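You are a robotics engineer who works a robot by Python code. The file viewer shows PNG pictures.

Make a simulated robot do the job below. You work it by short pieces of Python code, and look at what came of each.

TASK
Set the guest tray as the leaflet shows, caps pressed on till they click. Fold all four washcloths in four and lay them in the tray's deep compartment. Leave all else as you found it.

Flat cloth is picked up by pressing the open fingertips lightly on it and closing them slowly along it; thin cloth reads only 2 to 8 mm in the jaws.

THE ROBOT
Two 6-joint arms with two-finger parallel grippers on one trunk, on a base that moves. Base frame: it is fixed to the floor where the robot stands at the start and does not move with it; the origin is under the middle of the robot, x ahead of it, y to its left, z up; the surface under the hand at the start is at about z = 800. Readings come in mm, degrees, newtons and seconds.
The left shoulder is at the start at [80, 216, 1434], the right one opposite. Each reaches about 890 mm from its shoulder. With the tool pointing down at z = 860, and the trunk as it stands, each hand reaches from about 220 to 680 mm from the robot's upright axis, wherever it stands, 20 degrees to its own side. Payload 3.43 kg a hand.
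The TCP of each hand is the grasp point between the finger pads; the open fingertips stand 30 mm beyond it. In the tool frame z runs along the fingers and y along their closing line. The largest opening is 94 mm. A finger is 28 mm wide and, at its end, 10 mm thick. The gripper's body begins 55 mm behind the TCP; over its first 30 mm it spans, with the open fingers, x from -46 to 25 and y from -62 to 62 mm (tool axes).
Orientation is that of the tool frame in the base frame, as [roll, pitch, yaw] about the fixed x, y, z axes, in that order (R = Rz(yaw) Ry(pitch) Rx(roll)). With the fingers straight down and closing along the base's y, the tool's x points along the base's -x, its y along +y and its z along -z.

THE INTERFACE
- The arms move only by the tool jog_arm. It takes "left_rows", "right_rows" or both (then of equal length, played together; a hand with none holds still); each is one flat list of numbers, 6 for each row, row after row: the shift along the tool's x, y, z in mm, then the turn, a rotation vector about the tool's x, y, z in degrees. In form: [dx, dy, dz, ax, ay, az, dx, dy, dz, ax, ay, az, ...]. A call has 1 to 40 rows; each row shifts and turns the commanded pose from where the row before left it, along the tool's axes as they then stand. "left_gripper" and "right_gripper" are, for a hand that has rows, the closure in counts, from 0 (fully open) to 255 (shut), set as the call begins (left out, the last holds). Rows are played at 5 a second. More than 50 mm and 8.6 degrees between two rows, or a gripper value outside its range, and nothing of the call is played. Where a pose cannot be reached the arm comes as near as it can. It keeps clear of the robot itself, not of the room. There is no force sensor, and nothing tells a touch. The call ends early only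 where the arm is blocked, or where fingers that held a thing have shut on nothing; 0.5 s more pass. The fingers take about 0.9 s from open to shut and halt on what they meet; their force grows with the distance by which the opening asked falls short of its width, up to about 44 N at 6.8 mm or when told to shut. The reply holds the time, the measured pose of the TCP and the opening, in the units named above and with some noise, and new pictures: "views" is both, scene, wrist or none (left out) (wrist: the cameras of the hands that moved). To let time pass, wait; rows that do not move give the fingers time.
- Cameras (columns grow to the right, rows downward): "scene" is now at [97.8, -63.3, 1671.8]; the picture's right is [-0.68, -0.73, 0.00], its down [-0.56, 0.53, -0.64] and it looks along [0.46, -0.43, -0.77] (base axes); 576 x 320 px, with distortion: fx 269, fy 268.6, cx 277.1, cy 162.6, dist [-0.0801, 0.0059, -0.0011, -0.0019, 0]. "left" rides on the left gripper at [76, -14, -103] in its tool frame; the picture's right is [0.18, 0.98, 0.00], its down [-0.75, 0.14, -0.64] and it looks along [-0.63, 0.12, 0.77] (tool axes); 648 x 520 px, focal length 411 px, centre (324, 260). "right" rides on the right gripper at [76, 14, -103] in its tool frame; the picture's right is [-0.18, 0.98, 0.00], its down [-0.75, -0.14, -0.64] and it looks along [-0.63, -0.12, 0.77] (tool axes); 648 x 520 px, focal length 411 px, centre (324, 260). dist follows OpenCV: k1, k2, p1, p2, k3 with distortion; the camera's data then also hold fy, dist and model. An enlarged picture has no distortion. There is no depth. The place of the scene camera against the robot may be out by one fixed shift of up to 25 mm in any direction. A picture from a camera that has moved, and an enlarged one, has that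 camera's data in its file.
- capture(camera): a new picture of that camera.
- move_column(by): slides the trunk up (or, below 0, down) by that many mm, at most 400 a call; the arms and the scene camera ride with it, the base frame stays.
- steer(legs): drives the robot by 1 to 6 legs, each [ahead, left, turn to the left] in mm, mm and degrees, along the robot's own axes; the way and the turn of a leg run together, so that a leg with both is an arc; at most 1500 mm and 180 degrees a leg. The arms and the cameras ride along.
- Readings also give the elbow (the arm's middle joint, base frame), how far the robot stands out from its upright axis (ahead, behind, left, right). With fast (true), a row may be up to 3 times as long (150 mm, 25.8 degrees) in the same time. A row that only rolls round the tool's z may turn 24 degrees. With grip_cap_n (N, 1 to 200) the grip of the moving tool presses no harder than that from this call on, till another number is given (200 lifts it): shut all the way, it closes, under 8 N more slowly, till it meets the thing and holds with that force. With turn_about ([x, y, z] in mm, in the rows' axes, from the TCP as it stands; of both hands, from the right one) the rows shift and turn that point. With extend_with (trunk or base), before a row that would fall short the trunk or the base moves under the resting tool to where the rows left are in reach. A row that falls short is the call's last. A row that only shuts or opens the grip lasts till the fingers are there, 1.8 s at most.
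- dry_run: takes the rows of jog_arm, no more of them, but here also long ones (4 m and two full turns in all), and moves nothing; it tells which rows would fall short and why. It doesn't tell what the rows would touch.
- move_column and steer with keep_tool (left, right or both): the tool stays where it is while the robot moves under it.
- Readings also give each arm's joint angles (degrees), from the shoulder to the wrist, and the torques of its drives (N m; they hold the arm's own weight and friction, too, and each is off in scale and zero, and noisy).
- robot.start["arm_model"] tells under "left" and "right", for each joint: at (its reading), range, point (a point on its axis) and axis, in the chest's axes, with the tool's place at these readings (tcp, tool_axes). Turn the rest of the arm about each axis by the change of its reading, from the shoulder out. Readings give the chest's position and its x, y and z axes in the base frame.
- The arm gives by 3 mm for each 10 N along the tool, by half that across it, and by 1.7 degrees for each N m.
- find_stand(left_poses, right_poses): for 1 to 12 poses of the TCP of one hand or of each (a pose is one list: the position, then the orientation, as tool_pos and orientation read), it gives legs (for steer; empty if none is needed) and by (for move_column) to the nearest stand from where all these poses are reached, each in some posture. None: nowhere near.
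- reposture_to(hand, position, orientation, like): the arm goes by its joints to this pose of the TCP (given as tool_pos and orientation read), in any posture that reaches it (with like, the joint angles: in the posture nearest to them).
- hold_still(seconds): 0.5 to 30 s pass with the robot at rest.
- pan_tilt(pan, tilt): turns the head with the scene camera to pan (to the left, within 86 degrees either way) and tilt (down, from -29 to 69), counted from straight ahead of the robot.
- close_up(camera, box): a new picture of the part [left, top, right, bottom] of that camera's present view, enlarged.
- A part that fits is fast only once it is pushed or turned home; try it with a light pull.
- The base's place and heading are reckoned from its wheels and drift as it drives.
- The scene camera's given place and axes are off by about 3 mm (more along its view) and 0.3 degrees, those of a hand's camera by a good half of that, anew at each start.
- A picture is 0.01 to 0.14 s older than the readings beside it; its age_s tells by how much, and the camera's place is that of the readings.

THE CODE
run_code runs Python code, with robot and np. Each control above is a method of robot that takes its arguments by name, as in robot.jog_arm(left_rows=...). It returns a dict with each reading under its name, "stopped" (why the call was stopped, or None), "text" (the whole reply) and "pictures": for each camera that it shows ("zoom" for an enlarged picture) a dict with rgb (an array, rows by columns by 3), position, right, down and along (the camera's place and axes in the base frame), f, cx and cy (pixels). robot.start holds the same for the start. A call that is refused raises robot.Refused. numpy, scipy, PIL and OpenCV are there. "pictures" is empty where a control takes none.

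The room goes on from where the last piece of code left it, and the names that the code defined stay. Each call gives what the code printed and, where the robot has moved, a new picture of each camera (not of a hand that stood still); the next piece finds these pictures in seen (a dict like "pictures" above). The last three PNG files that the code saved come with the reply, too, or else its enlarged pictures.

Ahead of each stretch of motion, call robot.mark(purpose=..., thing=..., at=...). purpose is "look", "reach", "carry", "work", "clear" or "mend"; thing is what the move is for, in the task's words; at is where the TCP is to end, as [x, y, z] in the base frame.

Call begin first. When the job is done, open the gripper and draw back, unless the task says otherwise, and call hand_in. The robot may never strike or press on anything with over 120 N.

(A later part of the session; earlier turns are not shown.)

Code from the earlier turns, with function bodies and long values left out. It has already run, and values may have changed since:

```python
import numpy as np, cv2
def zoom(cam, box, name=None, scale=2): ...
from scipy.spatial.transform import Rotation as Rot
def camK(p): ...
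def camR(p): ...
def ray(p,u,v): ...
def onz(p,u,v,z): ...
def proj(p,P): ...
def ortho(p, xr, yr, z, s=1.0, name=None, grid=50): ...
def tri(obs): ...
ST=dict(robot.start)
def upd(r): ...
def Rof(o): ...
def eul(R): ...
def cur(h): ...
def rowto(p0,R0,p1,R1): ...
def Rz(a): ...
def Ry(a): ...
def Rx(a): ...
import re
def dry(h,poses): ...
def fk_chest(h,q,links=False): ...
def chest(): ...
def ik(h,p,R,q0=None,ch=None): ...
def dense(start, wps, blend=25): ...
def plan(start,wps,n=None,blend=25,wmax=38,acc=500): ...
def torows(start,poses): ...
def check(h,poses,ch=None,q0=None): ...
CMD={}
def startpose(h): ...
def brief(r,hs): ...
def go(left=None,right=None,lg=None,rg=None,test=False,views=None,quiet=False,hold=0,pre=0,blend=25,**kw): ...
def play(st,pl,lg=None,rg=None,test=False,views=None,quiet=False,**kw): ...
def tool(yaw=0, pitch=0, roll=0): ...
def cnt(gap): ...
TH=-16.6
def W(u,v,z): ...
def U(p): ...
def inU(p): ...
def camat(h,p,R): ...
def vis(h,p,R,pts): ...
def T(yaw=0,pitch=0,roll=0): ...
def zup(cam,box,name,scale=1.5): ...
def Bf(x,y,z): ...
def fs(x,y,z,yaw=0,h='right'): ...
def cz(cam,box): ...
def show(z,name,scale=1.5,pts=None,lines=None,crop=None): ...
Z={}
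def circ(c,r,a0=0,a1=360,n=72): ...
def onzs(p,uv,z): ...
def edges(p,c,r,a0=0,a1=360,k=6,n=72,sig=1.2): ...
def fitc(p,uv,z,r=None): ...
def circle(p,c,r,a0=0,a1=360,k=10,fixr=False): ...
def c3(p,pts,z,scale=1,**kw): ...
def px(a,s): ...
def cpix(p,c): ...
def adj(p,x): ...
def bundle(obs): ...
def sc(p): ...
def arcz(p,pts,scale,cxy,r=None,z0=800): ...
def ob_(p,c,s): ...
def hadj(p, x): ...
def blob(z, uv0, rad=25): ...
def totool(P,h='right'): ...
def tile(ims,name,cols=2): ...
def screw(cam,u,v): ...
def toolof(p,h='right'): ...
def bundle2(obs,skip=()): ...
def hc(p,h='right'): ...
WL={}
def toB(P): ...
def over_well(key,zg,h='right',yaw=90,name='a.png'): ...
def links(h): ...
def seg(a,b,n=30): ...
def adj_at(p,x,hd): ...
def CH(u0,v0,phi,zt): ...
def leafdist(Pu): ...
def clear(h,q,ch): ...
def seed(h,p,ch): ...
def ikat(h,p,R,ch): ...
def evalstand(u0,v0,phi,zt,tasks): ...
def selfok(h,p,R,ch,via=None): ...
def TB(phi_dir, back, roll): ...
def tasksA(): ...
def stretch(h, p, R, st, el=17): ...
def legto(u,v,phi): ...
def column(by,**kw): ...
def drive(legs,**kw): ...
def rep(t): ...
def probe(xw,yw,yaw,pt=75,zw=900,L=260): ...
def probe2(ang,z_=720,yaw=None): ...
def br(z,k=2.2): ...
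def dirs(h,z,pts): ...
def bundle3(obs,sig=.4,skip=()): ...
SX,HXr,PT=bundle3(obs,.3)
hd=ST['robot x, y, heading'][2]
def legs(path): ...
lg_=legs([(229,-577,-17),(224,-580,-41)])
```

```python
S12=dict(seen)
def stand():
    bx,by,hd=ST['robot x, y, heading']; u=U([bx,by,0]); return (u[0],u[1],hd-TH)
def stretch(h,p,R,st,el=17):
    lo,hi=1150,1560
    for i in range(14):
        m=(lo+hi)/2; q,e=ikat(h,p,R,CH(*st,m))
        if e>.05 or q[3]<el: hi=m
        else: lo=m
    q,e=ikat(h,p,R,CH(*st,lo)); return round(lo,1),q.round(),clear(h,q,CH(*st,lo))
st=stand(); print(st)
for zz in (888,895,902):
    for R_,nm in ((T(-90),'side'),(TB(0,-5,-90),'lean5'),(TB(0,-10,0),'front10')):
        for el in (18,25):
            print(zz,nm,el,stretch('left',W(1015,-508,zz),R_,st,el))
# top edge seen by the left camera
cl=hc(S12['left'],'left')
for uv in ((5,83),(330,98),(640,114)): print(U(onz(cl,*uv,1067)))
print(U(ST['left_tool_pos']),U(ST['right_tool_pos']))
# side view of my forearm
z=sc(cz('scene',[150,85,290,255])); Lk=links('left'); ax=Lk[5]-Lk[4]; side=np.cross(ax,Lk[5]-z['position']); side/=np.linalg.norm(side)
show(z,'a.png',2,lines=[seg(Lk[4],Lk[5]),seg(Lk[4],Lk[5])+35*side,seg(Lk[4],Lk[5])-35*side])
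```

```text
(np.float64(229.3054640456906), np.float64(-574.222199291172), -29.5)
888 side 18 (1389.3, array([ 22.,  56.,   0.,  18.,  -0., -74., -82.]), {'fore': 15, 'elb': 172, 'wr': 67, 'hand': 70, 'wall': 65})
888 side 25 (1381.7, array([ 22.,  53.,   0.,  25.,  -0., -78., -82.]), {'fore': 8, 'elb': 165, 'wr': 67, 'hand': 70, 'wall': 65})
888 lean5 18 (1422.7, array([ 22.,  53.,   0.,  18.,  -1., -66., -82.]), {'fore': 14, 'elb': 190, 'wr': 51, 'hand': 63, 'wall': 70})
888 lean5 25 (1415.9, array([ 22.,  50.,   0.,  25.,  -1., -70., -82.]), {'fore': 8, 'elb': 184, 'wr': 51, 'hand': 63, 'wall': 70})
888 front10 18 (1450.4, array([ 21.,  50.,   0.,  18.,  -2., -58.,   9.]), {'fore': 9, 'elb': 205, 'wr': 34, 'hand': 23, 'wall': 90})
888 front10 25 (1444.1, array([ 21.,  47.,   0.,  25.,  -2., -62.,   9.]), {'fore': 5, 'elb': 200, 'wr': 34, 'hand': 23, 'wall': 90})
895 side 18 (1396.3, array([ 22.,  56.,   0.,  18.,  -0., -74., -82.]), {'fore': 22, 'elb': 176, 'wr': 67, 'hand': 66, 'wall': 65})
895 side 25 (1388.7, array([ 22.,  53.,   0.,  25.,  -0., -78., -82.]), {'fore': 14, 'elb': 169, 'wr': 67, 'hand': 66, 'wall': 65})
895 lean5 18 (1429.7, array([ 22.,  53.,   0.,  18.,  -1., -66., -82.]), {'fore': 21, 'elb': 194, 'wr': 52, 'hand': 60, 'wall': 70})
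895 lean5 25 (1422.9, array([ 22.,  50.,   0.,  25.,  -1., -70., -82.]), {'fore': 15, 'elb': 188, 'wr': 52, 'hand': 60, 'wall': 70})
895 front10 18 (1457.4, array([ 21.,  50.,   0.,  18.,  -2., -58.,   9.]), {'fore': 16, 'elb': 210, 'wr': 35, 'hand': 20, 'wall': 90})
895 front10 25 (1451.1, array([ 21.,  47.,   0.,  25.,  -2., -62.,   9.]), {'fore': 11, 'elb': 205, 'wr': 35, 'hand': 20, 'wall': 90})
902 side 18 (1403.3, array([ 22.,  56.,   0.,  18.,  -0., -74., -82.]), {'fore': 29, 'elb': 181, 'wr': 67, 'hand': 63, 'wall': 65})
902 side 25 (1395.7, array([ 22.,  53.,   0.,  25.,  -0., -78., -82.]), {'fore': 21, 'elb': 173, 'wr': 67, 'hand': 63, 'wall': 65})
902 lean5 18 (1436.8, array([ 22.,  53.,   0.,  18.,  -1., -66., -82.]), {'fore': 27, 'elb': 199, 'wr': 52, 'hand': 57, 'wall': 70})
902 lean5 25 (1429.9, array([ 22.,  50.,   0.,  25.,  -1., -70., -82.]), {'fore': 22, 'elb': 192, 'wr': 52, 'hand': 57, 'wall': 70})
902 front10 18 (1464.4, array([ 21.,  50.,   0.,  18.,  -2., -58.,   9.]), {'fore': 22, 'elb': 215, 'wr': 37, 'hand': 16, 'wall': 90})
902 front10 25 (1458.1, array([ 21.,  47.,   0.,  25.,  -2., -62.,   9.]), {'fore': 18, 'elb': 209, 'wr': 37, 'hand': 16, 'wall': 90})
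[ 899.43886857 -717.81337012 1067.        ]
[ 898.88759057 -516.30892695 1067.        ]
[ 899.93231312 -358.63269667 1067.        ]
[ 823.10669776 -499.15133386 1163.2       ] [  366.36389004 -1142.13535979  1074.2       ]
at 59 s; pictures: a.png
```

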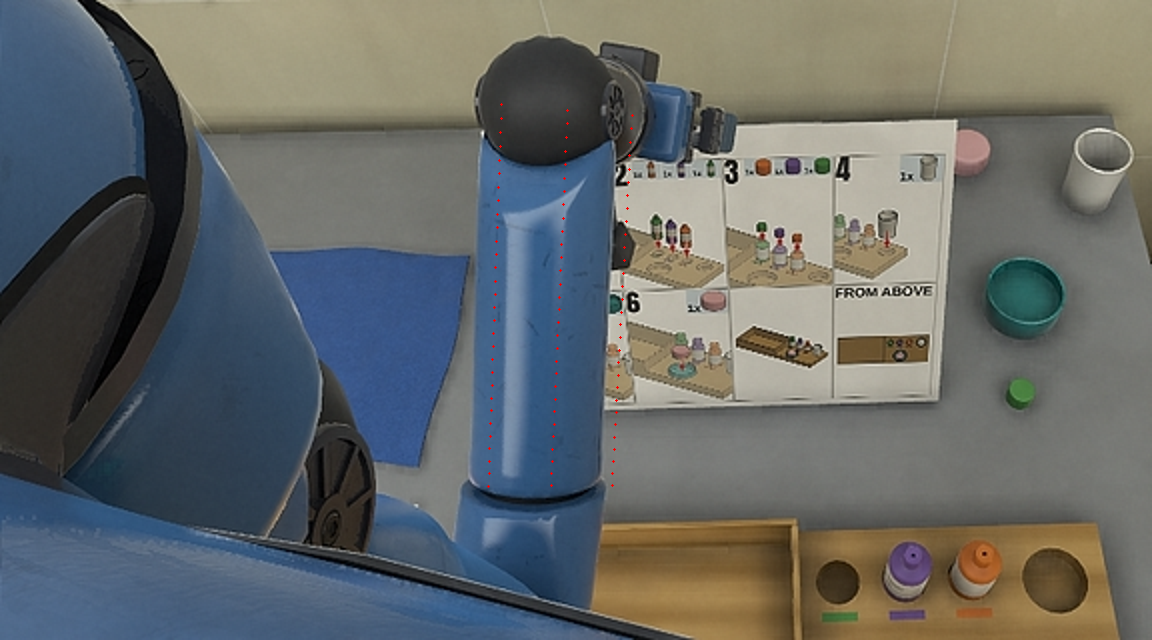

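```python
def pathclear(h,wps,ch=None,start=None,q0=None,every=1):
    ch=ch or chest(); pl=plan(start or startpose(h),wps); q=q0; out=[]
    for p,R in pl[::every]:
        q,e=ik(h,p,R,q,ch); c=clear(h,q,ch); c['err']=-round(e,1); out.append(c)
    return {k:min(o[k] for o in out) for k in out[0]},q.round()
GB=W(1015,-508,899)
wp=[(W(1008,-500,1140),T(-80,2),200,30),(W(1013,-505,1020),T(-90),140)]
print(pathclear('left',wp)); go(left=wp,test=True)
robot.mark(purpose='reach', thing='green bottle', at=[float(x) for x in W(1015,-508,889)])
r=go(left=wp,lg=cnt(62))
```

```text
({'fore': 131, 'elb': 240, 'wr': 73, 'hand': 43, 'wall': 65, 'err': -0.0}, array([ 22.,  51.,   0.,  31.,  -0., -82., -83.]))
left: err 0.0 qmin [  22.    0.    0.   31.   -0. -109.  -83.] qmax [ 26.  51.   0. 130.  11. -82.  -7.] elbow min z [ 299. -541. 1145.]
16 rows; every row is in reach
t=62.2 stopped=None
 left: [827.1, -773.0, 1020.6] [179.9, 0.0, 73.5] gap 62.1 q [22.3, 50.7, 0.0, 31.4, -0.1, -82.0, -82.8]
   tq [-1.09, 28.48, 0.1, 4.78, -0.07, -0.25, 0.03] err [0.6 0.4 0.6] [-0.  -0.1  0.1]
 left joints allow a turn about the tool's z of: [90.0, -250.0]
 chest [54.5, -618.2, 1507.0]
at 62 s; pictures: scene, left
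```

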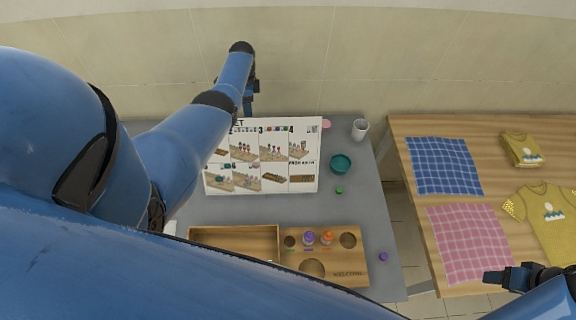

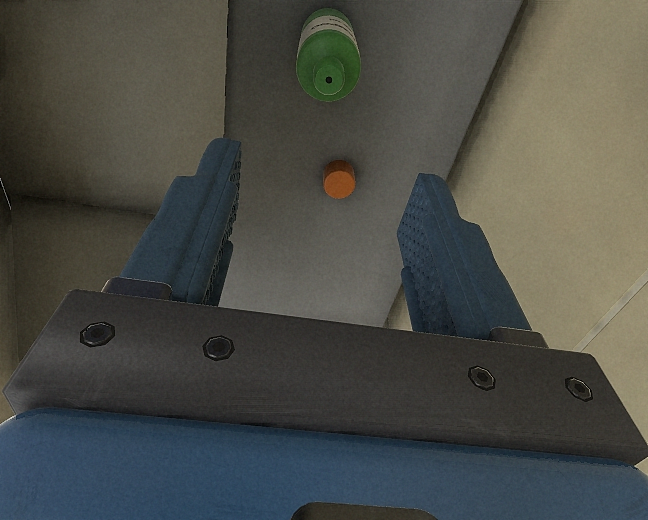

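```python
S13=dict(seen)
z=hc(cz('left',[200,0,460,209]),'left'); Z['l13']=z
hb=blob(z,proj(z,onz(hc(S13['left'],'left'),329,80,899)),20); GB=onz(z,*hb,899); print('bottle',U(GB))
c,r,uv=circle(z,onz(hc(S13['left'],'left'),340,184,821),13.2,k=8); print('cap',U(c),r); OC=c
show(z,'a.png',1.5,pts=np.r_[uv,[hb]],lines=[circ(np.r_[GB[:2],802],18.3,n=40),circ(np.r_[OC[:2],801],13.2,n=40)])
cl=hc(S13['left'],'left')
for nm,uv in (('wall',(523,5)),('wall',(388,325)),('flap',(228,5)),('flap',(225,135)),('strut',(15,197)),('strut',(150,214))): print(nm,U(onz(cl,*uv,801)).round())
st=stand()
for zz in (889,): print(stretch('left',np.r_[GB[:2],zz],T(-90),st,19))
```

```text
bottle [1013.02822882 -493.52821552  899.        ]
cap [1042.96473499 -597.07561099  821.        ] 13.101905083075073
wall [1140. -449.  801.]
wall [1143. -783.  801.]
flap [ 943. -486.  801.]
flap [ 944. -580.  801.]
strut [ 757. -675.  801.]
strut [ 877. -671.  801.]
(1397.2, array([ 23.,  55.,   0.,  19.,  -0., -74., -84.]), {'fore': 16, 'elb': 175, 'wr': 65, 'hand': 68, 'wall': 67})
at 62 s; pictures: a.png
```

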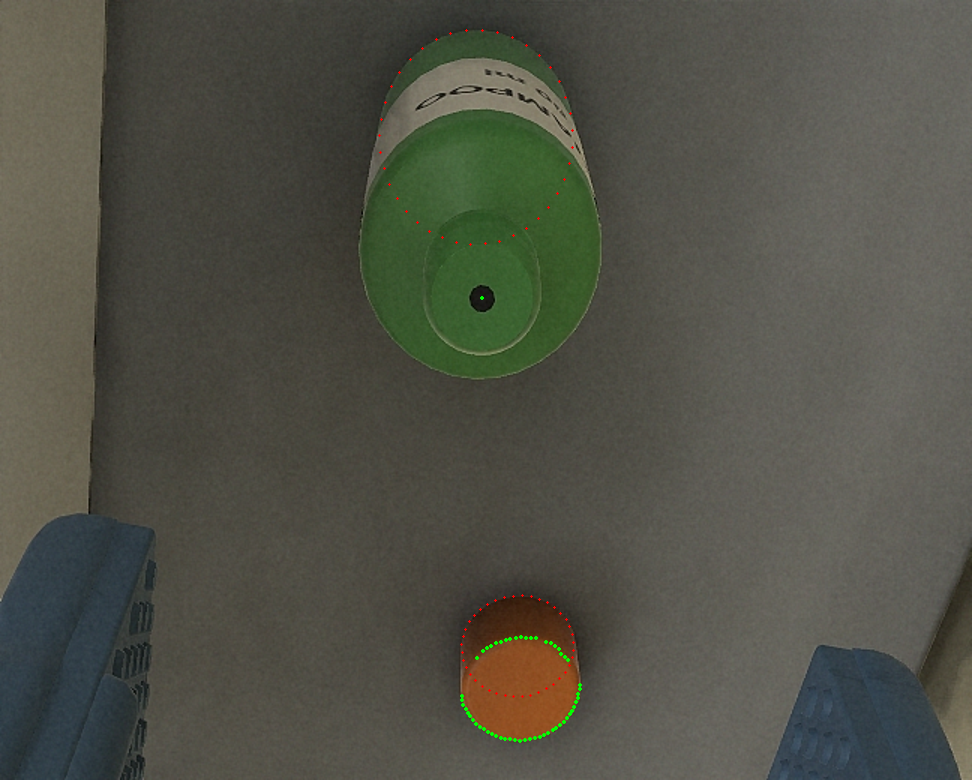

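```python
CMD['left']=(CMD['left'][0]+[.4,.3,.4],CMD['left'][1])
wp=[(np.r_[GB[:2],999.5],T(-90),80)]
go(left=wp,test=True)
r=go(left=wp)
r=column(-78); print(brief(r,['left']))
print(clear('left',ST['left_joint angles'],chest()))
z=hc(cz('left',[225,60,425,260]),'left')
hb=blob(z,proj(z,GB),25); H=onz(z,*hb,899); print('bottle',U(H), U(toolof(z,'left')[0]))
show(z,'a.png',1.3,pts=[hb],lines=[circ(np.r_[H[:2],802],18.3,n=40)])
```

```text
left: err 0.0 qmin [ 23.  52.   0.  19.  -0. -80. -84.] qmax [ 23.  55.   0.  28.  -0. -74. -83.] elbow min z [ 547. -648. 1311.]
3 rows; every row is in reach
t=63.2 stopped=None
 left: [829.9, -762.5, 1000.0] [179.9, 0.0, 73.5] gap 62.1 q [23.3, 54.0, 0.0, 20.8, 0.0, -74.7, -83.7]
   tq [-0.82, 29.79, 1.27, 4.59, -0.09, -0.12, -0.09] err [ 0.1 -0.1  0.5] [-0.  -0.1  0.1]
 left joints allow a turn about the tool's z of: [80.0, -250.0]
 chest [54.3, -618.4, 1507.0]
column None chest z 1429.6 [-761.0, 79.0]
t=64.7 stopped=None
 left: [829.6, -762.4, 921.7] [179.9, 0.0, 73.5] gap 62.1 q [23.3, 54.2, 0.0, 20.3, -0.1, -74.4, -83.7]
   tq [-0.72, 28.89, 0.37, 4.88, 0.0, -0.03, 0.0] err [-0.2 -0.  -0.4] [-0.  -0.1  0.1]
 chest [54.4, -618.3, 1429.6]
{'fore': 47, 'elb': 196, 'wr': 65, 'hand': 51, 'wall': 67}
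bottle [1012.17354747 -492.90082896  899.        ] [1011.82382274 -494.55565005  925.59999033]
at 65 s; pictures: scene, right, left, a.png
```

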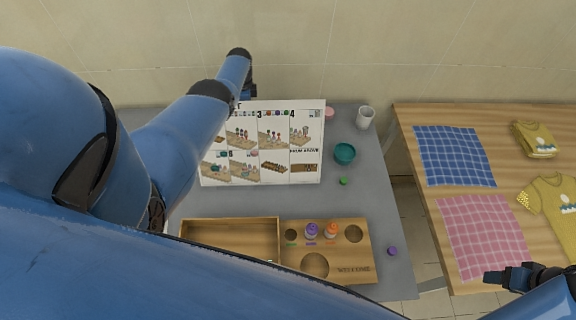

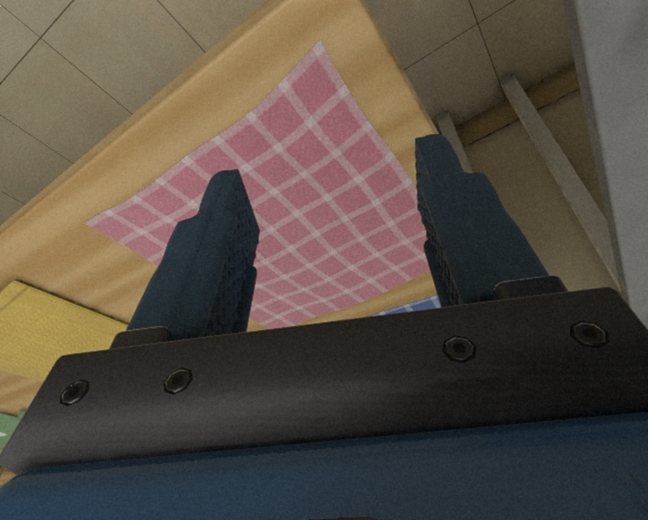

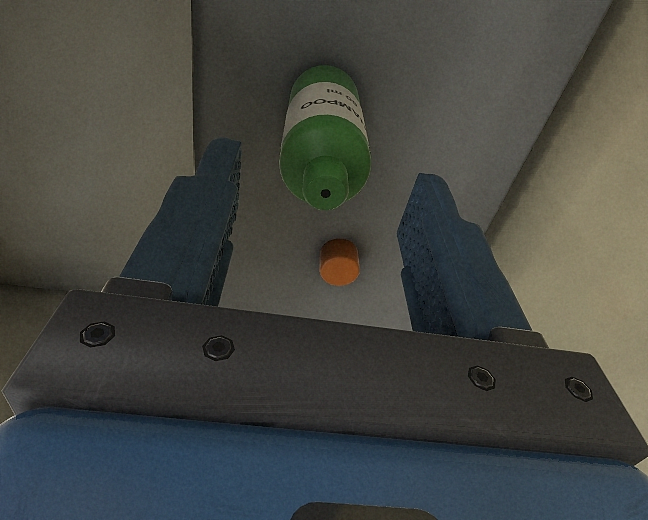

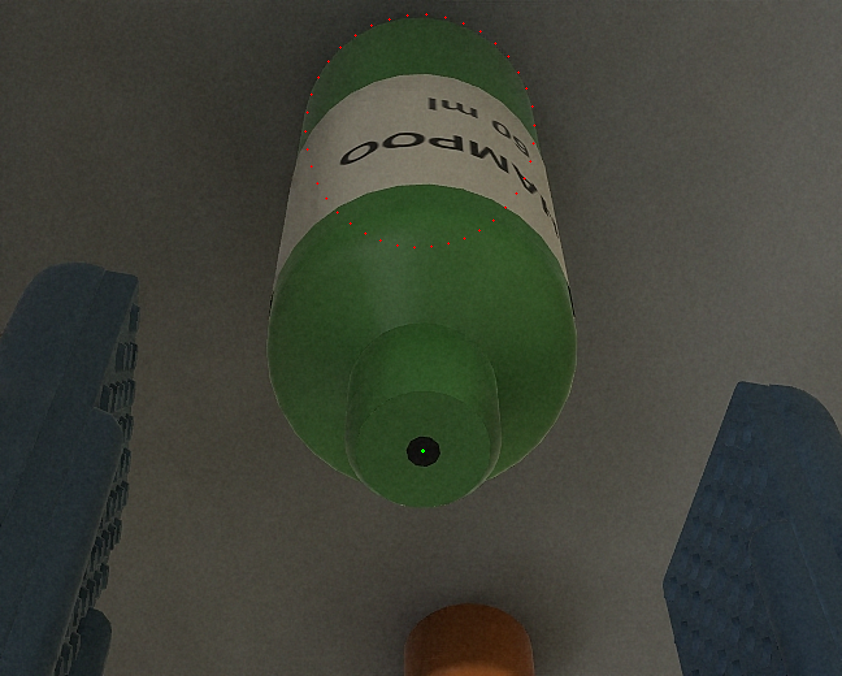

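```python
r=column(-32); print(brief(r,['left'])); print(clear('left',ST['left_joint angles'],chest()))
assert r['left_joint torques'][1]>25
r=go(left=[],lg=255,grip_cap_n=30)
zgL=r['left_tool_pos'][2]
```

```text
column None chest z 1397.9 [-729.0, 111.0]
t=65.7 stopped=None
 left: [828.9, -762.3, 889.8] [179.9, 0.0, 73.5] gap 62.1 q [23.3, 54.1, 0.0, 20.4, -0.1, -74.4, -83.7]
   tq [-1.0, 29.73, 0.17, 4.65, -0.04, -0.13, -0.01] err [-0.9  0.1 -0.6] [-0.  -0.1  0.1]
 chest [54.0, -617.9, 1397.9]
{'fore': 15, 'elb': 175, 'wr': 64, 'hand': 66, 'wall': 68}
t=67.1 stopped=None
 left: [829.5, -762.8, 889.8] [180.0, -0.1, 73.5] gap 35.5 q [23.2, 54.9, 0.0, 18.7, -0.1, -73.6, -83.7]
   tq [-0.59, 29.49, -0.36, 4.87, -0.03, -0.11, -0.09] err [-0.3 -0.4 -0.6] [ 0.1 -0.   0.1]
 left joints allow a turn about the tool's z of: [80.0, -250.0]
 chest [54.3, -618.3, 1397.9]
at 67 s; pictures: scene, right, left
```

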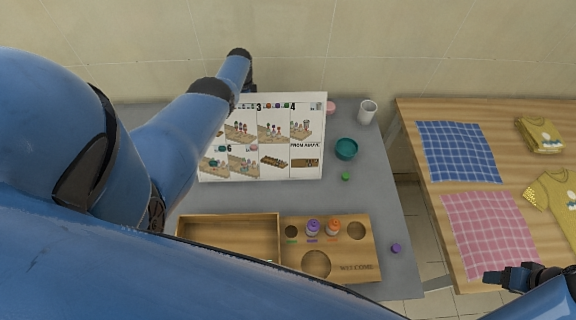

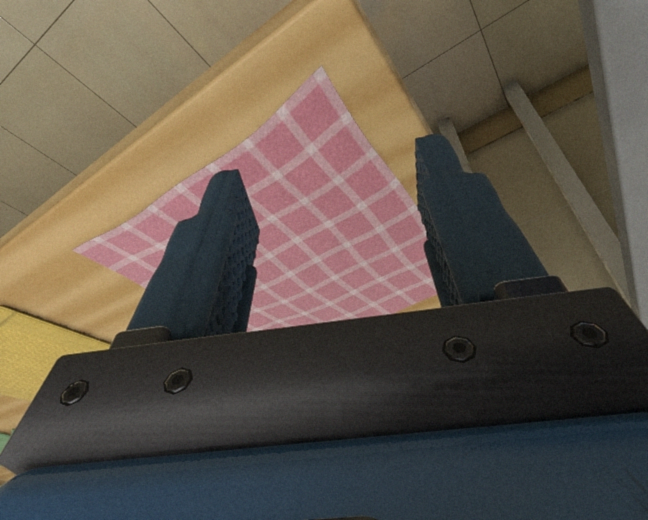

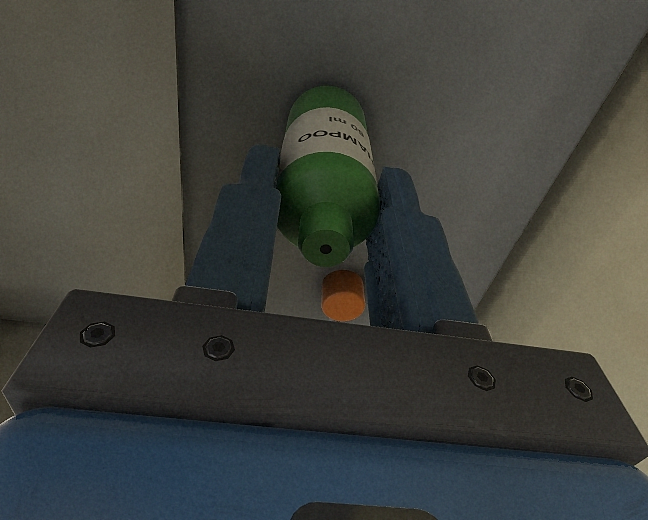

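```python
z=hc(cz('left',[225,70,425,280]),'left'); Z['l_held']=z
tg=np.r_[WL['g'][:2],933]
robot.mark(purpose='carry', thing='green bottle', at=[float(tg[0]),float(tg[1]),902.])
wp=[(W(1010,-245,1040),T(-90),220,90),(W(770,-250,1025),T(-90),220,110),(W(562,-632,992),T(-90),220,25),(tg,T(-90),110)]
ch=(chest()[0]+[0,0,109],chest()[1]); s0=(CMD['left'][0]+[0,0,109],CMD['left'][1])
pc,q=pathclear('left',wp,ch,s0); print(pc,q)
print(min(leafdist(seg(U(p)-[0,0,88],U(p),6)).min()-18 for p,R in plan(s0,wp)))
assert pc['err']>-1 and pc['hand']>15
column(109)
go(left=wp,test=True)
```

```text
{'fore': 121, 'elb': 243, 'wr': 56, 'hand': 35, 'wall': 67, 'err': -0.0} [-24. -15.   0. 110.  -0. -95. -36.]
51.32533779682677
column the arm was blocked; the commanded pose is now the measured one chest z 1407.4 [-740.0, 100.0]
left: err 42.4 qmin [ -24.  -19.    0.   27.   -0. -115. -112.] qmax [ 52.  51.   0. 141.   0. -79. -36.] elbow min z [ 251. -525. 1044.]
25 rows; left hand would fall short: row 9, 10, 11, 12, 13, 14, 15, 16, 17, 18, 19, 20, 21 (row 9: joint 5 at its end (1 is at the shoulder); short by 12.0 mm and 0.0 degrees; another posture of the arm reaches the last pose; with extend_with the robot looks for a place from which the rows are in reach)
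at 68 s; pictures: scene, right, left, 1135_zoom.png
```

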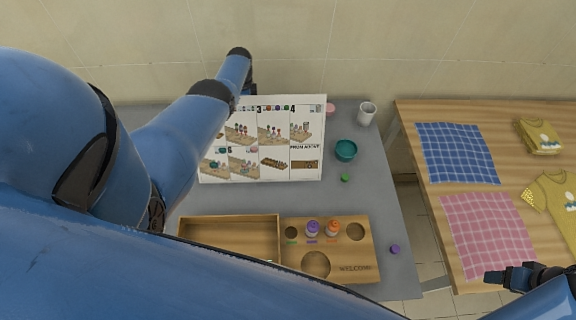

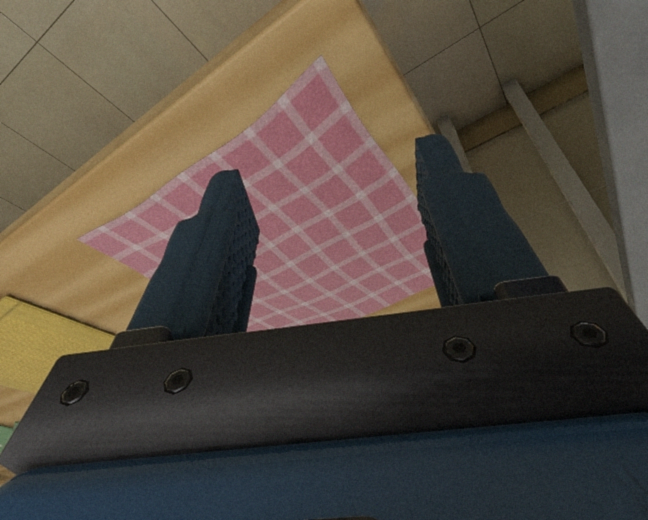

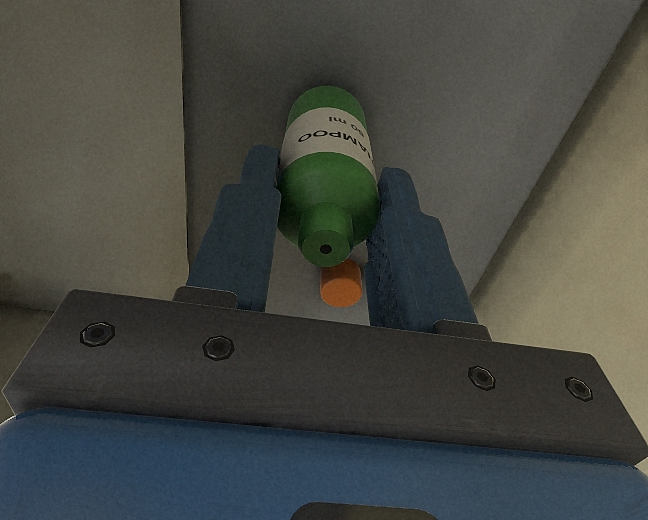

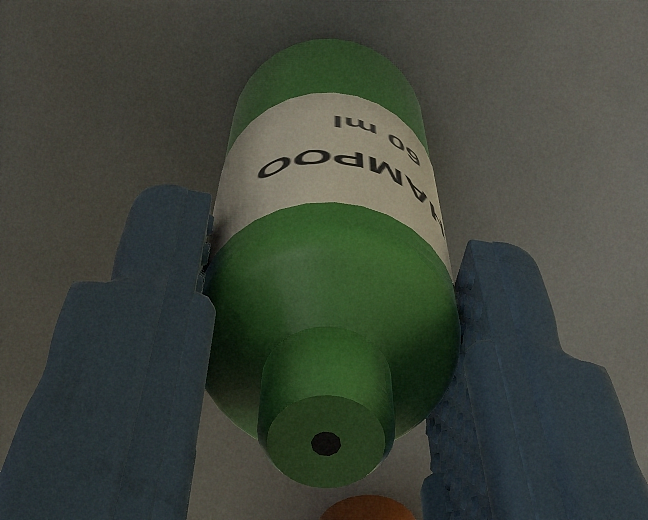

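```python
print({k:v for k,v in ST.items() if k not in ('arm_model',)})
print(clear('left',ST['left_joint angles'],chest()), U(ST['left_tool_pos']),U(ST['right_tool_pos']))
z=cz('scene',[170,30,330,130]); show(z,'a.png',2)
```

```text
{'stopped': 'the arm was blocked; the commanded pose is now the measured one', 'text': 'time: 0.0\nleft_tool_pos: [577.0, -56.8, 1075.3]\nleft_orientation: [179.9, 0.0, 180.0]\nleft_finger_gap: 94.1\nleft_joint angles: [-28.7, 40.3, 0.0, 74.4, 0.0, -114.8, 28.7]\nleft_joint torques: [-1.13, 25.97, 0.9, 4.76, 0.04, -0.16, 0.01]\nleft_elbow: [310.0, 89.0, 1181.0]\nright_tool_pos: [307.0, -343.4, 952.2]\nright_orientation: [-179.9, 0.0, 180.0]\nright_finger_gap: 94.1\nright_joint angles: [29.3, -13.4, 0.0, 125.5, -0.1, -112.0, -29.3]\nright_joint torques: [0.2, 5.98, -0.11, 6.43, -0.01, -0.01, 0.12]\nright_elbow: [38.0, -192.0, 1073.0]\ntrunk travel left (down, up): [-765.0, 75.0]\nrobot x, y, heading: [-0.7, -1.5, -0.0]\nstands out: [630.0, 330.0, 310.0, 400.0]\nchest position: [0.3, -0.1, 1433.6]\nchest axes: [[1.0, 0.0, -0.0002], [0.0, 1.0, 0.0001], [0.0002, -0.0001, 1.0]]\nhead pan, tilt: [-43.1, 50.6]', 'time': 68.1, 'left_tool_pos': [830.5, -763.3, 901.3], 'left_orientation': [180.0, -0.1, 73.5], 'left_finger_gap': 35.5, 'left_joint angles': [23.2, 54.2, 0.0, 20.7, -0.1, -74.8, -83.7], 'left_joint torques': [-0.91, 30.71, 0.55, 4.42, -0.12, -0.18, 0.06], 'left_elbow': [556.0, -648.0, 1226.1], 'right_tool_pos': [25.0, -1200.3, 977.1], 'right_orientation': [-180.0, 12.0, 139.0], 'right_finger_gap': 59.8, 'right_joint angles': [37.8, 3.1, 0.0, 117.6, 8.8, -111.6, -39.0], 'right_joint torques': [0.05, 13.67, -0.27, 5.98, 0.08, 0.24, 0.12], 'right_elbow': [-39.0, -882.0, 1048.0], 'trunk travel left (down, up)': [-740.0, 100.0], 'robot x, y,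 heading': [55.7, -615.8, -46.1], 'stands out': [700.0, 400.0, 540.0, 480.0], 'chest position': [55.1, -618.7, 1407.4], 'chest axes': [[0.6945, -0.7195, -0.0008], [0.7195, 0.6945, -0.0002], [0.0007, -0.0005, 1.0]], 'head pan, tilt': [27.9, 58.0], 'pictures': {'scene': {'position': array([  97.8,  -63.3, 1671.8]), 'right': array([-6.836e-01, -7.299e-01,  1.000e-04]), 'down': array([-0.5639,  0.528 , -0.635 ]), 'along': array([ 0.4634, -0.4341, -0.7725]), 'f': 269.0, 'cx': 277.1, 'cy': 162.6, 'fy': 268.6, 'dist': array([-0.0801,  0.0059, -0.0011, -0.0019,  0.    ]), 'model': 'radial', 'age_s': 0.115, 'rgb': array([[[183, 179, 160],
        [182, 179, 158],
        [184, 180, 159],
        ...,
        [138, 129,  99],
        [140, 131, 100],
        [138, 130,  99]],

       [[182, 179, 158],
        [183, 180, 159],
        [184, 180, 159],
        ...,
        [137, 128,  98],
        [138, 129, 100],
        [138, 130, 101]],

       [[182, 177, 157],
        [183, 179, 159],
        [182, 178, 158],
        ...,
        [137, 129,  98],
        [139, 129, 100],
        [137, 128,  97]],

       ...,

       [[202, 202, 186],
        [201, 200, 186],
        [202, 201, 187],
        ...,
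        [127, 147, 172],
        [128, 147, 172],
        [131, 150, 175]],

       [[203, 202, 187],
        [201, 200, 186],
        [203, 201, 188],
        ...,
        [126, 147, 171],
        [130, 149, 173],
        [129, 149, 173]],

       [[201, 199, 185],
        [201, 201, 186],
        [202, 202, 187],
        ...,
        [129, 149, 174],
        [131, 151, 175],
        [130, 148, 172]]], shape=(320, 576, 3), dtype=uint8)}, 'right': {'position': array([ 229.7, -328.6, 1055.5]), 'right': array([ 0.1856,  0.9826, -0.0031]), 'down': array([ 0.7538, -0.1403,  0.642 ]), 'along': array([ 0.6304, -0.1215, -0.7668]), 'f': 411.2, 'cx': 324.0, 'cy': 260.0, 'age_s': 0.126, 'rgb': array([[[124, 125, 121],
        [125, 126, 121],
        [126, 127, 120],
        ...,
        [142, 132, 110],
        [145, 134, 111],
        [141, 130, 109]],

       [[125, 123, 123],
        [123, 123, 120],
        [124, 123, 119],
        ...,
        [143, 134, 113],
        [142, 132, 111],
        [144, 133, 114]],

       [[123, 122, 119],
        [123, 122, 119],
        [121, 120, 115],
        ...,
        [142, 132, 113],
        [142, 132, 112],
        [145, 137, 114]],

       ...,

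       [[ 49,  71,  94],
        [ 49,  71,  93],
        [ 48,  72,  94],
        ...,
        [ 29,  42,  57],
        [ 29,  44,  58],
        [ 29,  47,  60]],

       [[ 50,  71,  95],
        [ 49,  72,  94],
        [ 50,  73,  97],
        ...,
        [ 29,  44,  59],
        [ 30,  42,  60],
        [ 26,  43,  57]],

       [[ 55,  77, 101],
        [ 51,  75,  99],
        [ 54,  76, 102],
        ...,
        [ 30,  46,  59],
        [ 33,  47,  63],
        [ 29,  40,  59]]], shape=(520, 648, 3), dtype=uint8)}, 'left': {'position': array([ 500.3,  -71.1, 1177.5]), 'right': array([-1.831e-01,  9.831e-01,  2.000e-04]), 'down': array([0.7543, 0.1404, 0.6414]), 'along': array([ 0.6305,  0.1176, -0.7673]), 'f': 411.2, 'cx': 324.0, 'cy': 260.0, 'age_s': 0.127, 'rgb': array([[[189, 190, 178],
        [173, 173, 159],
        [183, 182, 169],
        ...,
        [196, 135, 143],
        [197, 135, 143],
        [203, 138, 148]],

       [[208, 208, 199],
        [183, 183, 171],
        [187, 185, 174],
        ...,
        [195, 129, 139],
        [193, 129, 138],
        [194, 131, 140]],

       [[ 60,  57,  53],
        [173, 168, 163],
        [198, 194, 190],
        ...,
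        [191, 127, 136],
        [192, 129, 137],
        [194, 133, 141]],

       ...,

       [[ 53,  88, 123],
        [ 53,  84, 119],
        [ 55,  87, 122],
        ...,
        [ 60,  79, 103],
        [ 56,  78, 102],
        [ 58,  81, 105]],

       [[ 59,  94, 127],
        [ 58,  91, 127],
        [ 58,  91, 126],
        ...,
        [ 56,  75,  97],
        [ 60,  81, 104],
        [ 61,  82, 107]],

       [[ 57,  93, 126],
        [ 52,  85, 120],
        [ 54,  84, 123],
        ...,
        [ 51,  70,  93],
        [ 59,  79, 103],
        [ 59,  82, 105]]], shape=(520, 648, 3), dtype=uint8)}}, "left joints allow a turn about the tool's z of": [80.0, -250.0], "right joints allow a turn about the tool's z of": [210.0, -130.0], 'stopped in leg 1': "the robot was blocked (the scanner: something stands in the base's way); the commanded pose is now the measured one", 'stopped in leg 2': "the robot was blocked (the scanner: something stands in the base's way); the commanded pose is now the measured one"}
{'fore': 26, 'elb': 180, 'wr': 66, 'hand': 62, 'wall': 66} [1013.95282893 -494.22343196  901.3       ] [  366.86981176 -1143.13237695   977.1       ]
at 68 s; pictures: a.png
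```

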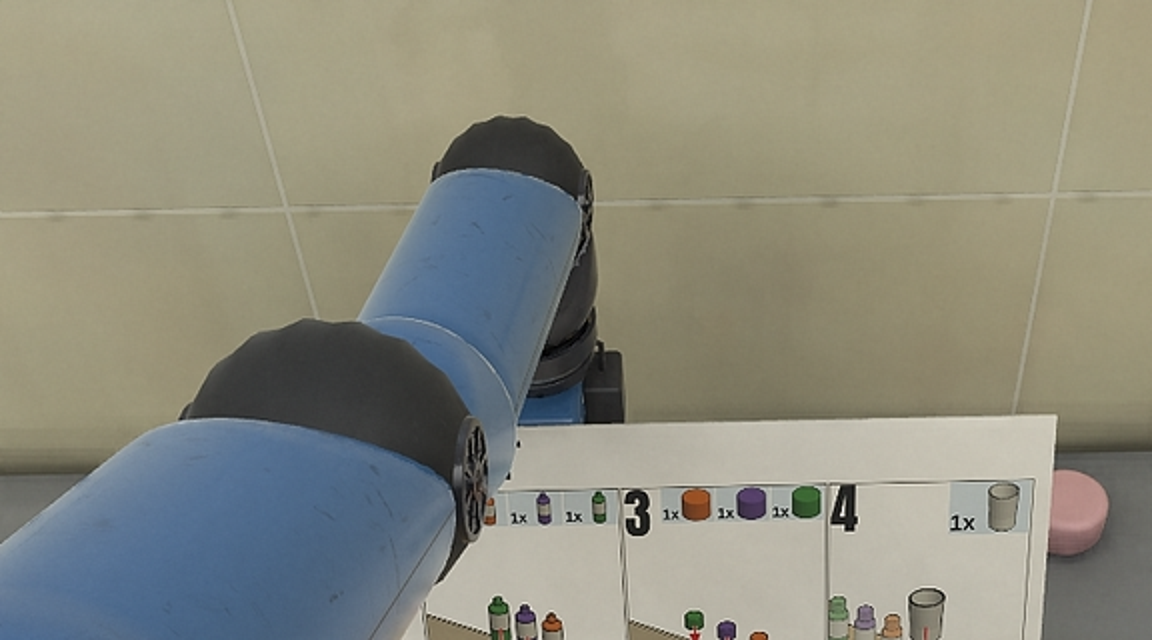

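```python
CMD.clear()
def lean(h,p,R,lim=108,ch=None):
    # lean the tool outward from the shoulder just enough to keep the wrist bend within lim
    ch=ch or chest(); S=ch[0]+ch[1]@[80,216 if h=='left' else -216,0]; d=(p-S); d[2]=0; d/=np.linalg.norm(d); ax=np.cross(d,[0,0,1])
    for a in np.arange(0,50,1.):
        Q=Rot.from_rotvec(ax*a,degrees=True).as_matrix()@R; q,e=ikat(h,p,Q,ch)
        if e<.05 and abs(q[5])<=lim: return Q,a
    return Q,a
pts=[(W(1013,-492,955),150,25),(W(1008,-238,968),220,80),(W(775,-240,970),220,100),(W(680,-420,970),220,80),(W(562,-630,968),200,20)]
wp=[]
for p_,v_,b_ in pts:
    Q,a=lean('left',p_,T(-90),110); wp.append((p_,Q,v_,b_)); print(U(p_),a)
wp.append((tg,T(-90),100))
print(pathclear('left',wp)); go(left=wp,test=True)
pl=plan(startpose('left'),wp)
print('bottle to leaflet',min(leafdist(seg(U(p+88*R[:,2]),U(p),6)).min()-18 for p,R in pl))
print([U(p+88*R[:,2]).round().tolist() for p,R in pl[-9:]])
```

```text
[1013. -492.  955.] 0.0
[1008. -238.  968.] 0.0
[ 775. -240.  970.] 9.0
[ 680. -420.  970.] 10.0
[ 562. -630.  968.] 9.0
({'fore': 29, 'elb': 178, 'wr': 44, 'hand': 33, 'wall': 66, 'err': -0.0}, array([ -24.,  -13.,    0.,  126.,   -0., -113.,  -36.]))
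left: err 0.0 qmin [ -24.  -20.    0.   29.   -1. -113. -113.] qmax [ 53.  51.   0. 138.   1. -80. -36.] elbow min z [ 280. -526. 1043.]
26 rows; every row is in reach
bottle to leaflet 30.997949511240563
[[684.0, -438.0, 883.0], [665.0, -474.0, 883.0], [645.0, -509.0, 882.0], [625.0, -545.0, 882.0], [605.0, -580.0, 882.0], [585.0, -616.0, 881.0], [568.0, -639.0, 872.0], [561.0, -639.0, 853.0], [559.0, -638.0, 845.0]]
at 68 s; pictures: scene
```

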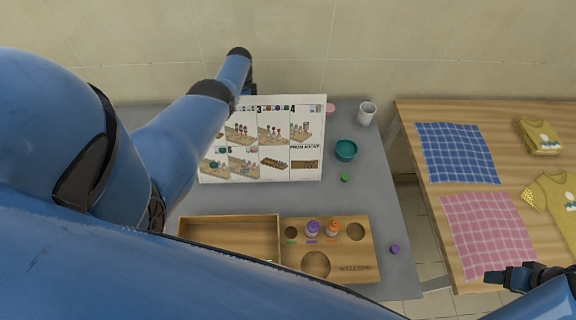

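```python
pts=[(W(1013,-492,955),120,25),(W(1008,-236,970),220,80),(W(775,-238,976),220,100),(W(680,-420,977),220,80),(W(561,-632,975),200,18)]
wp=[(p_,lean('left',p_,T(-90),110)[0],v_,b_) for p_,v_,b_ in pts]+[(tg,T(-90),90)]
pc,q=pathclear('left',wp); print(pc); assert pc['err']>-.5
robot.mark(purpose='carry', thing='green bottle', at=[float(tg[0]),float(tg[1]),902.])
r=go(left=wp)
z=cz('left',[260,50,390,154]); show(z,'a.png',1.5)
```

```text
{'fore': 29, 'elb': 178, 'wr': 48, 'hand': 36, 'wall': 66, 'err': -0.0}
t=73.8 stopped=None
 left: [353.0, -770.8, 932.6] [179.6, 0.1, 73.6] gap 35.5 q [-24.4, -13.3, 0.0, 126.6, -0.3, -113.0, -36.1]
   tq [-0.26, 6.46, 0.15, 5.29, -0.03, -0.01, -0.07] err [ 0.1  0.6 -0.4] [-0.2 -0.4  0.2]
 left joints allow a turn about the tool's z of: [130.0, -200.0]
 chest [54.2, -618.3, 1407.4]
at 74 s; pictures: scene, left, a.png
```

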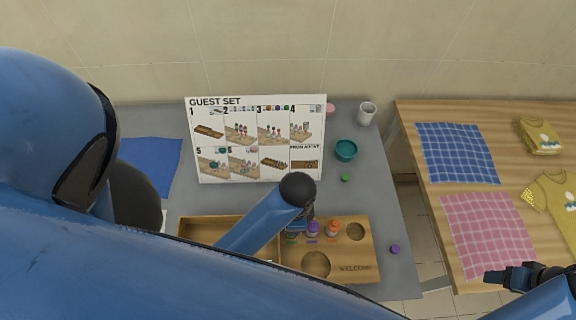

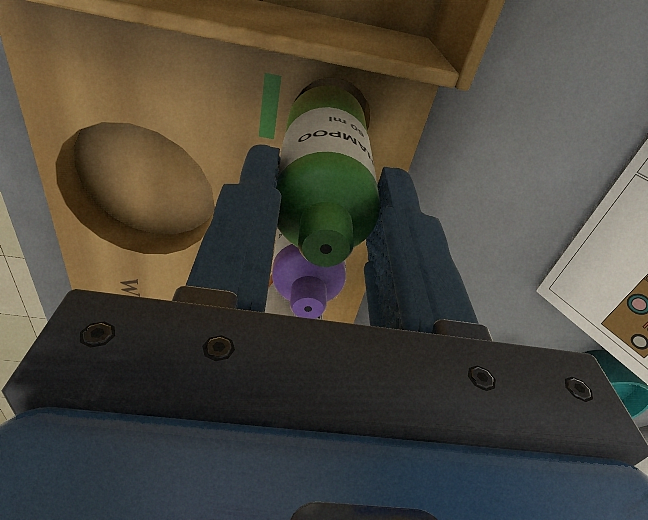

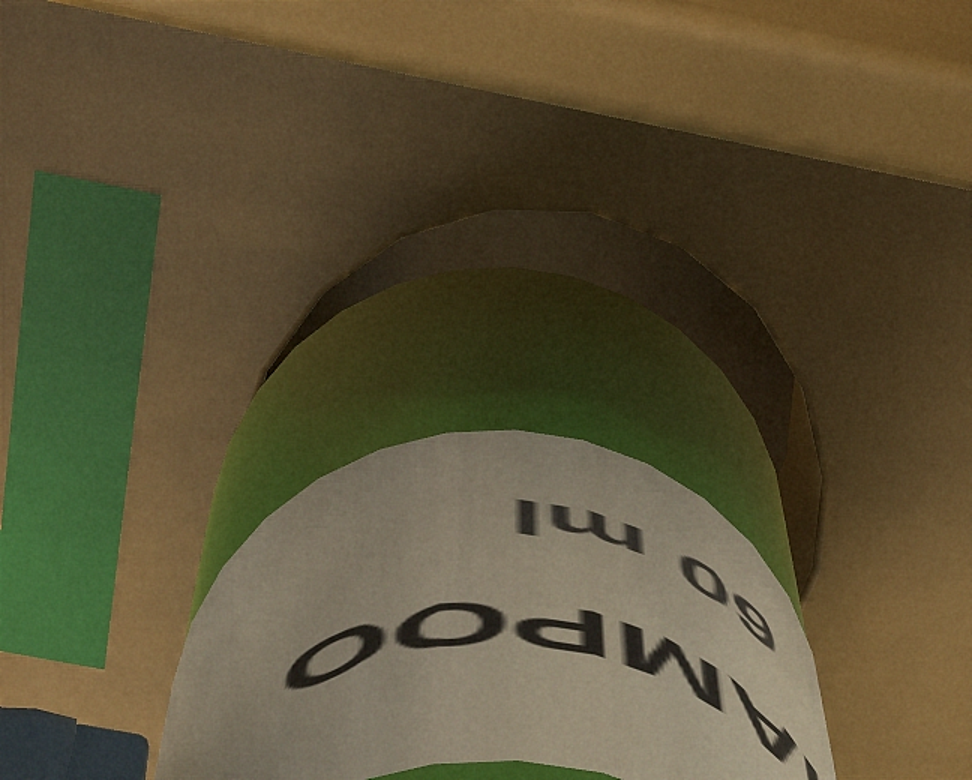

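```python
zc_=hc(z,'left'); p,R=toolof(z,'left'); zb_=p[2]-zgL+801.5+.5
cw,_,e1=fitc(zc_,px([(265,372),(318,296),(400,238),(496,209),(593,211),(683,242),(750,300),(797,376),(822,482)],1.5),834,19.95)
cb,_,e2=fitc(zc_,px([(280,365),(335,313),(420,277),(500,266),(590,280),(660,312),(725,372),(760,425)],1.5),zb_,18.3)
print('well',U(cw).round(2),e1.round(1),'bottle',U(cb).round(2),e2.round(1),'tcp',U(p).round(1))
z2=hc(cz('left',[30,100,230,260]),'left'); c,r,uv=circle(z2,WL['d2']+W(3,0,0),43.4,k=14); print('dish well',U(c),r,U(WL['d2'])); show(z2,'a.png',1.2,pts=uv)
z3=hc(cz('left',[260,220,390,324]),'left'); hb=blob(z3,proj(z3,onz(hc(seen['left'],'left'),326,249,900)),40); print('hole',U(onz(z3,*hb,p[2]-zgL+899)))
```

```text
well [ 561.51 -638.71  834.  ] [0.1 0.  0.1 0.  0.1 0.3 0.1 0.1 0.2] bottle [ 559.17 -637.8   844.49] [0.1 0.2 0.1 0.1 0.1 0.  0.  0.2] tcp [ 557.9 -638.7  932.3]
dish well [ 461.4346524  -703.12574289  834.18066586] 43.15954706456847 [ 458.9499593  -702.52390174  834.18066586]
hole [ 557.74509738 -637.57523444  941.49275902]
at 74 s; pictures: a.png
```

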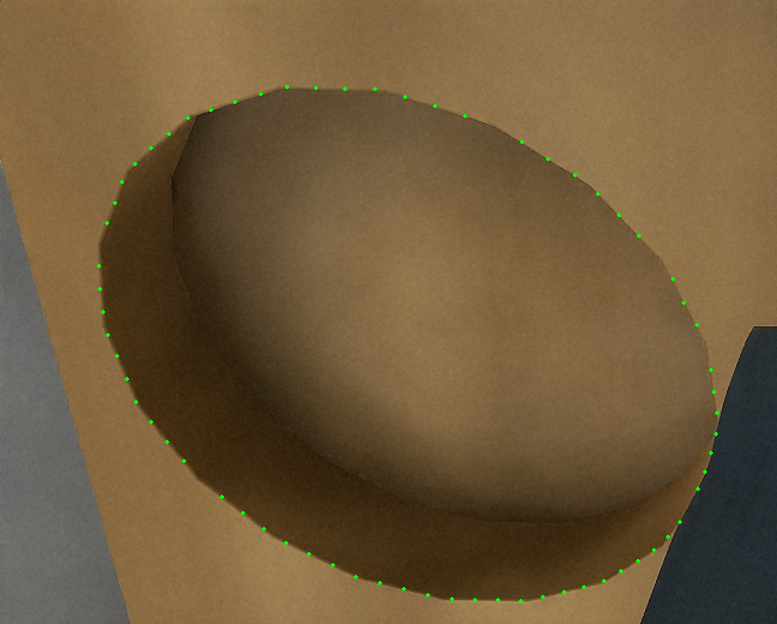

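```python
p0=CMD['left'][0]+np.r_[(cw-cb)[:2],0]
r=go(left=[(p0+[0,0,-4],T(-90),40,2),(np.r_[p0[:2],902.3],T(-90),40)])
assert abs(r['left_tool_pos'][2]-902)<1.5 and r['left_joint torques'][1]>5
robot.mark(purpose='clear', thing='green bottle', at=[float(x) for x in CMD['left'][0]+[0,0,60]])
r=go(left=[],lg=cnt(60),quiet=True)
# meanwhile: underside of the chest, by dry run
hd=ST['robot x, y, heading'][2]; cz_=ST['chest position'][2]
for dz in (450,400,350,300,250,200):
    ps=[]; Q=tool(hd+90,75)
    zt=cz_-dz
    for x_,y_,pt in ((420,0,30),(420,45,60),(400,90,80),(200,90,80),(100,90,80)):
        Q=tool(hd+y_,pt); ps.append((Bf(x_,-216,zt+36)+205*Q[:,2],Q))
    print(dz,rep(dry('right',ps)))
```

```text
t=75.2 stopped=None
 left: [355.6, -772.4, 902.2] [-179.9, 0.2, 73.6] gap 35.5 q [-23.7, -14.0, 0.0, 121.6, 0.2, -107.4, -36.6]
   tq [-1.05, 5.8, 0.11, 4.44, -0.08, -0.11, -0.11] err [ 0.7  0.6 -0.1] [-0.2  0.2  0.2]
 left joints allow a turn about the tool's z of: [130.0, -200.0]
 chest [54.3, -618.3, 1407.4]
450 r5 e robot's body 44.0
400 r5 e robot's body 44.0
350 r5 e robot's body 44.0
300 r5 e robot's body 44.0
250 r4  the shoulder) 43.0
200 r4  the shoulder) 93.0
at 76 s; pictures: scene, left
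```

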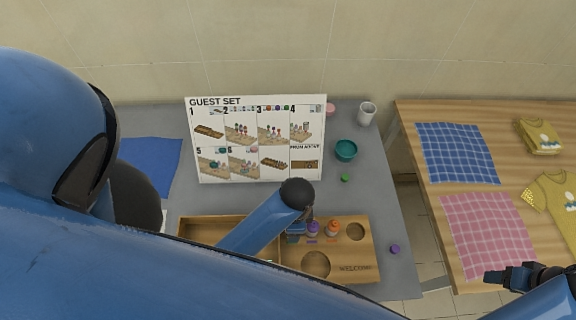

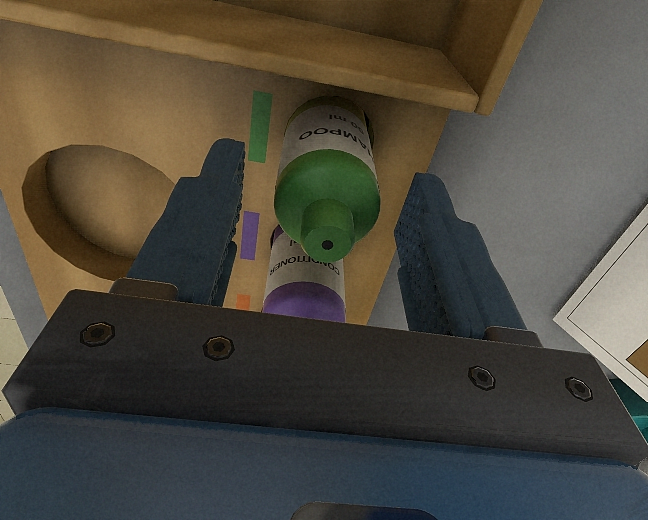

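```python
GC=PT['gcap']+W(2.3,-.5,0); p0=CMD['left'][0]
pts=[(np.r_[p0[:2],965],150,20),(W(680,-750,960),220,60)]
wp=[(p_,lean('left',p_,T(-90),111)[0],v_,b_) for p_,v_,b_ in pts]+[(np.r_[GC[:2],905],T(-90),200,20),(np.r_[GC[:2],868],T(-90),120)]
pc,q=pathclear('left',wp); print(pc,q); assert pc['err']>-.5
go(left=wp,test=True)
robot.mark(purpose='reach', thing='green cap', at=[float(GC[0]),float(GC[1]),831.])
r=go(left=wp)
def findcap(h,c0,name='a.png',z0=821):
    c_=hc(robot.capture(camera=h)['pictures'][h],h); u,v=proj(c_,c0); u=np.clip(u,70,578); v=np.clip(v,56,464)
    z=hc(cz(h,[u-70,v-56,u+70,v+56]),h); c,r,uv=circle(z,np.r_[c0[:2],z0],13.2,k=25)
    show(z,name,1.2,pts=uv,lines=[circ(np.r_[c[:2],z0-19.3],13.2,n=40)]); print('cap',U(c).round(1),round(r,2)); return c
GC=findcap('left',GC)
```

```text
{'fore': 117, 'elb': 271, 'wr': 69, 'hand': 48, 'wall': 325, 'err': -0.0} [-20.  32.   0.  56.  -0. -88. -41.]
left: err 0.0 qmin [ -24.  -15.    0.   56.   -0. -113.  -41.] qmax [-20.  32.   0. 132.   0. -88. -37.] elbow min z [ 264. -524. 1043.]
12 rows; every row is in reach
t=79.1 stopped=None
 left: [483.7, -1018.3, 868.4] [179.9, 0.1, 73.4] gap 59.5 q [-20.0, 31.7, 0.0, 56.9, 0.0, -88.4, -40.6]
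   tq [-1.03, 23.37, 0.26, 5.03, -0.05, -0.11, -0.08] err [-0.3  0.4  0.4] [-0.1 -0.1  0. ]
 left joints allow a turn about the tool's z of: [130.0, -210.0]
 chest [54.3, -618.1, 1407.4]
cap [ 754.4 -838.6  821. ] 13.22
at 79 s; pictures: scene, left, a.png
```

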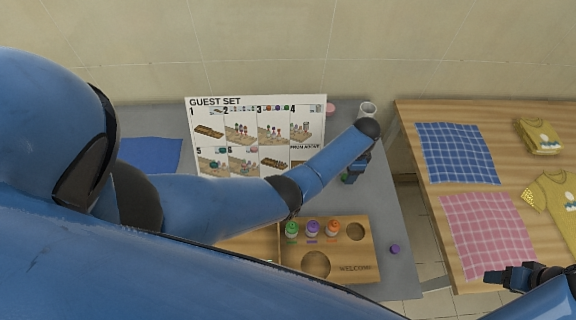

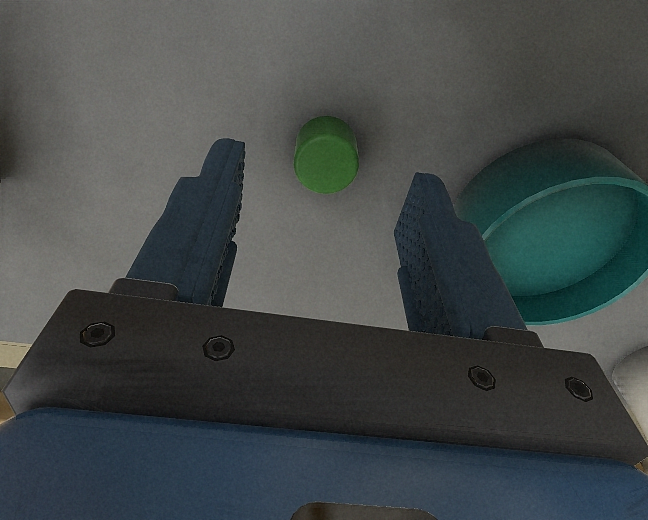

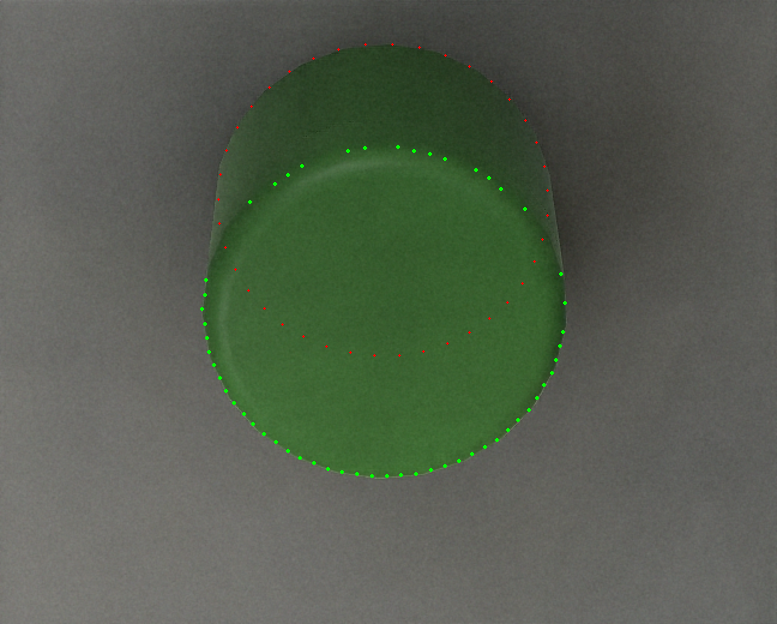

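```python
r=go(left=[(np.r_[GC[:2],855],T(-90),100,3),(np.r_[GC[:2],832.5],T(-90),80)],quiet=True)
r=go(left=[],lg=255,grip_cap_n=40)
assert 23<r['left_finger_gap']<28
zcap=r['left_tool_pos'][2]
def inhand(h,name='b.png',zc=None):
    # cap's top circle in the tool frame
    raw=cz(h,[260,130,390,234]); p,R=toolof(raw,h); z=hc(raw,h)
    c,r,uv=circle(z,np.r_[p[:2],p[2]-zc+821],13.2,k=25)
    show(z,name,1.2,pts=uv,lines=[circ(c-[0,0,19.3],13.2,n=40)]); t=R.T@(c-p); print('cap in hand',t.round(2),round(r,2)); return t
t0=inhand('left','b.png',zcap)
```

```text
t=81.3 stopped=None
 left: [483.7, -1018.8, 833.2] [179.9, 0.1, 73.4] gap 25.6 q [-20.0, 33.5, 0.0, 47.3, 0.0, -80.6, -40.6]
   tq [-1.43, 24.21, 0.0, 4.77, -0.05, 0.04, -0.06] err [0.4 0.4 0.7] [-0.1 -0.1  0. ]
 left joints allow a turn about the tool's z of: [130.0, -210.0]
 chest [54.3, -618.4, 1407.4]
cap in hand [-1.46  0.06 12.21] 13.4
at 81 s; pictures: scene, left, b.png
```

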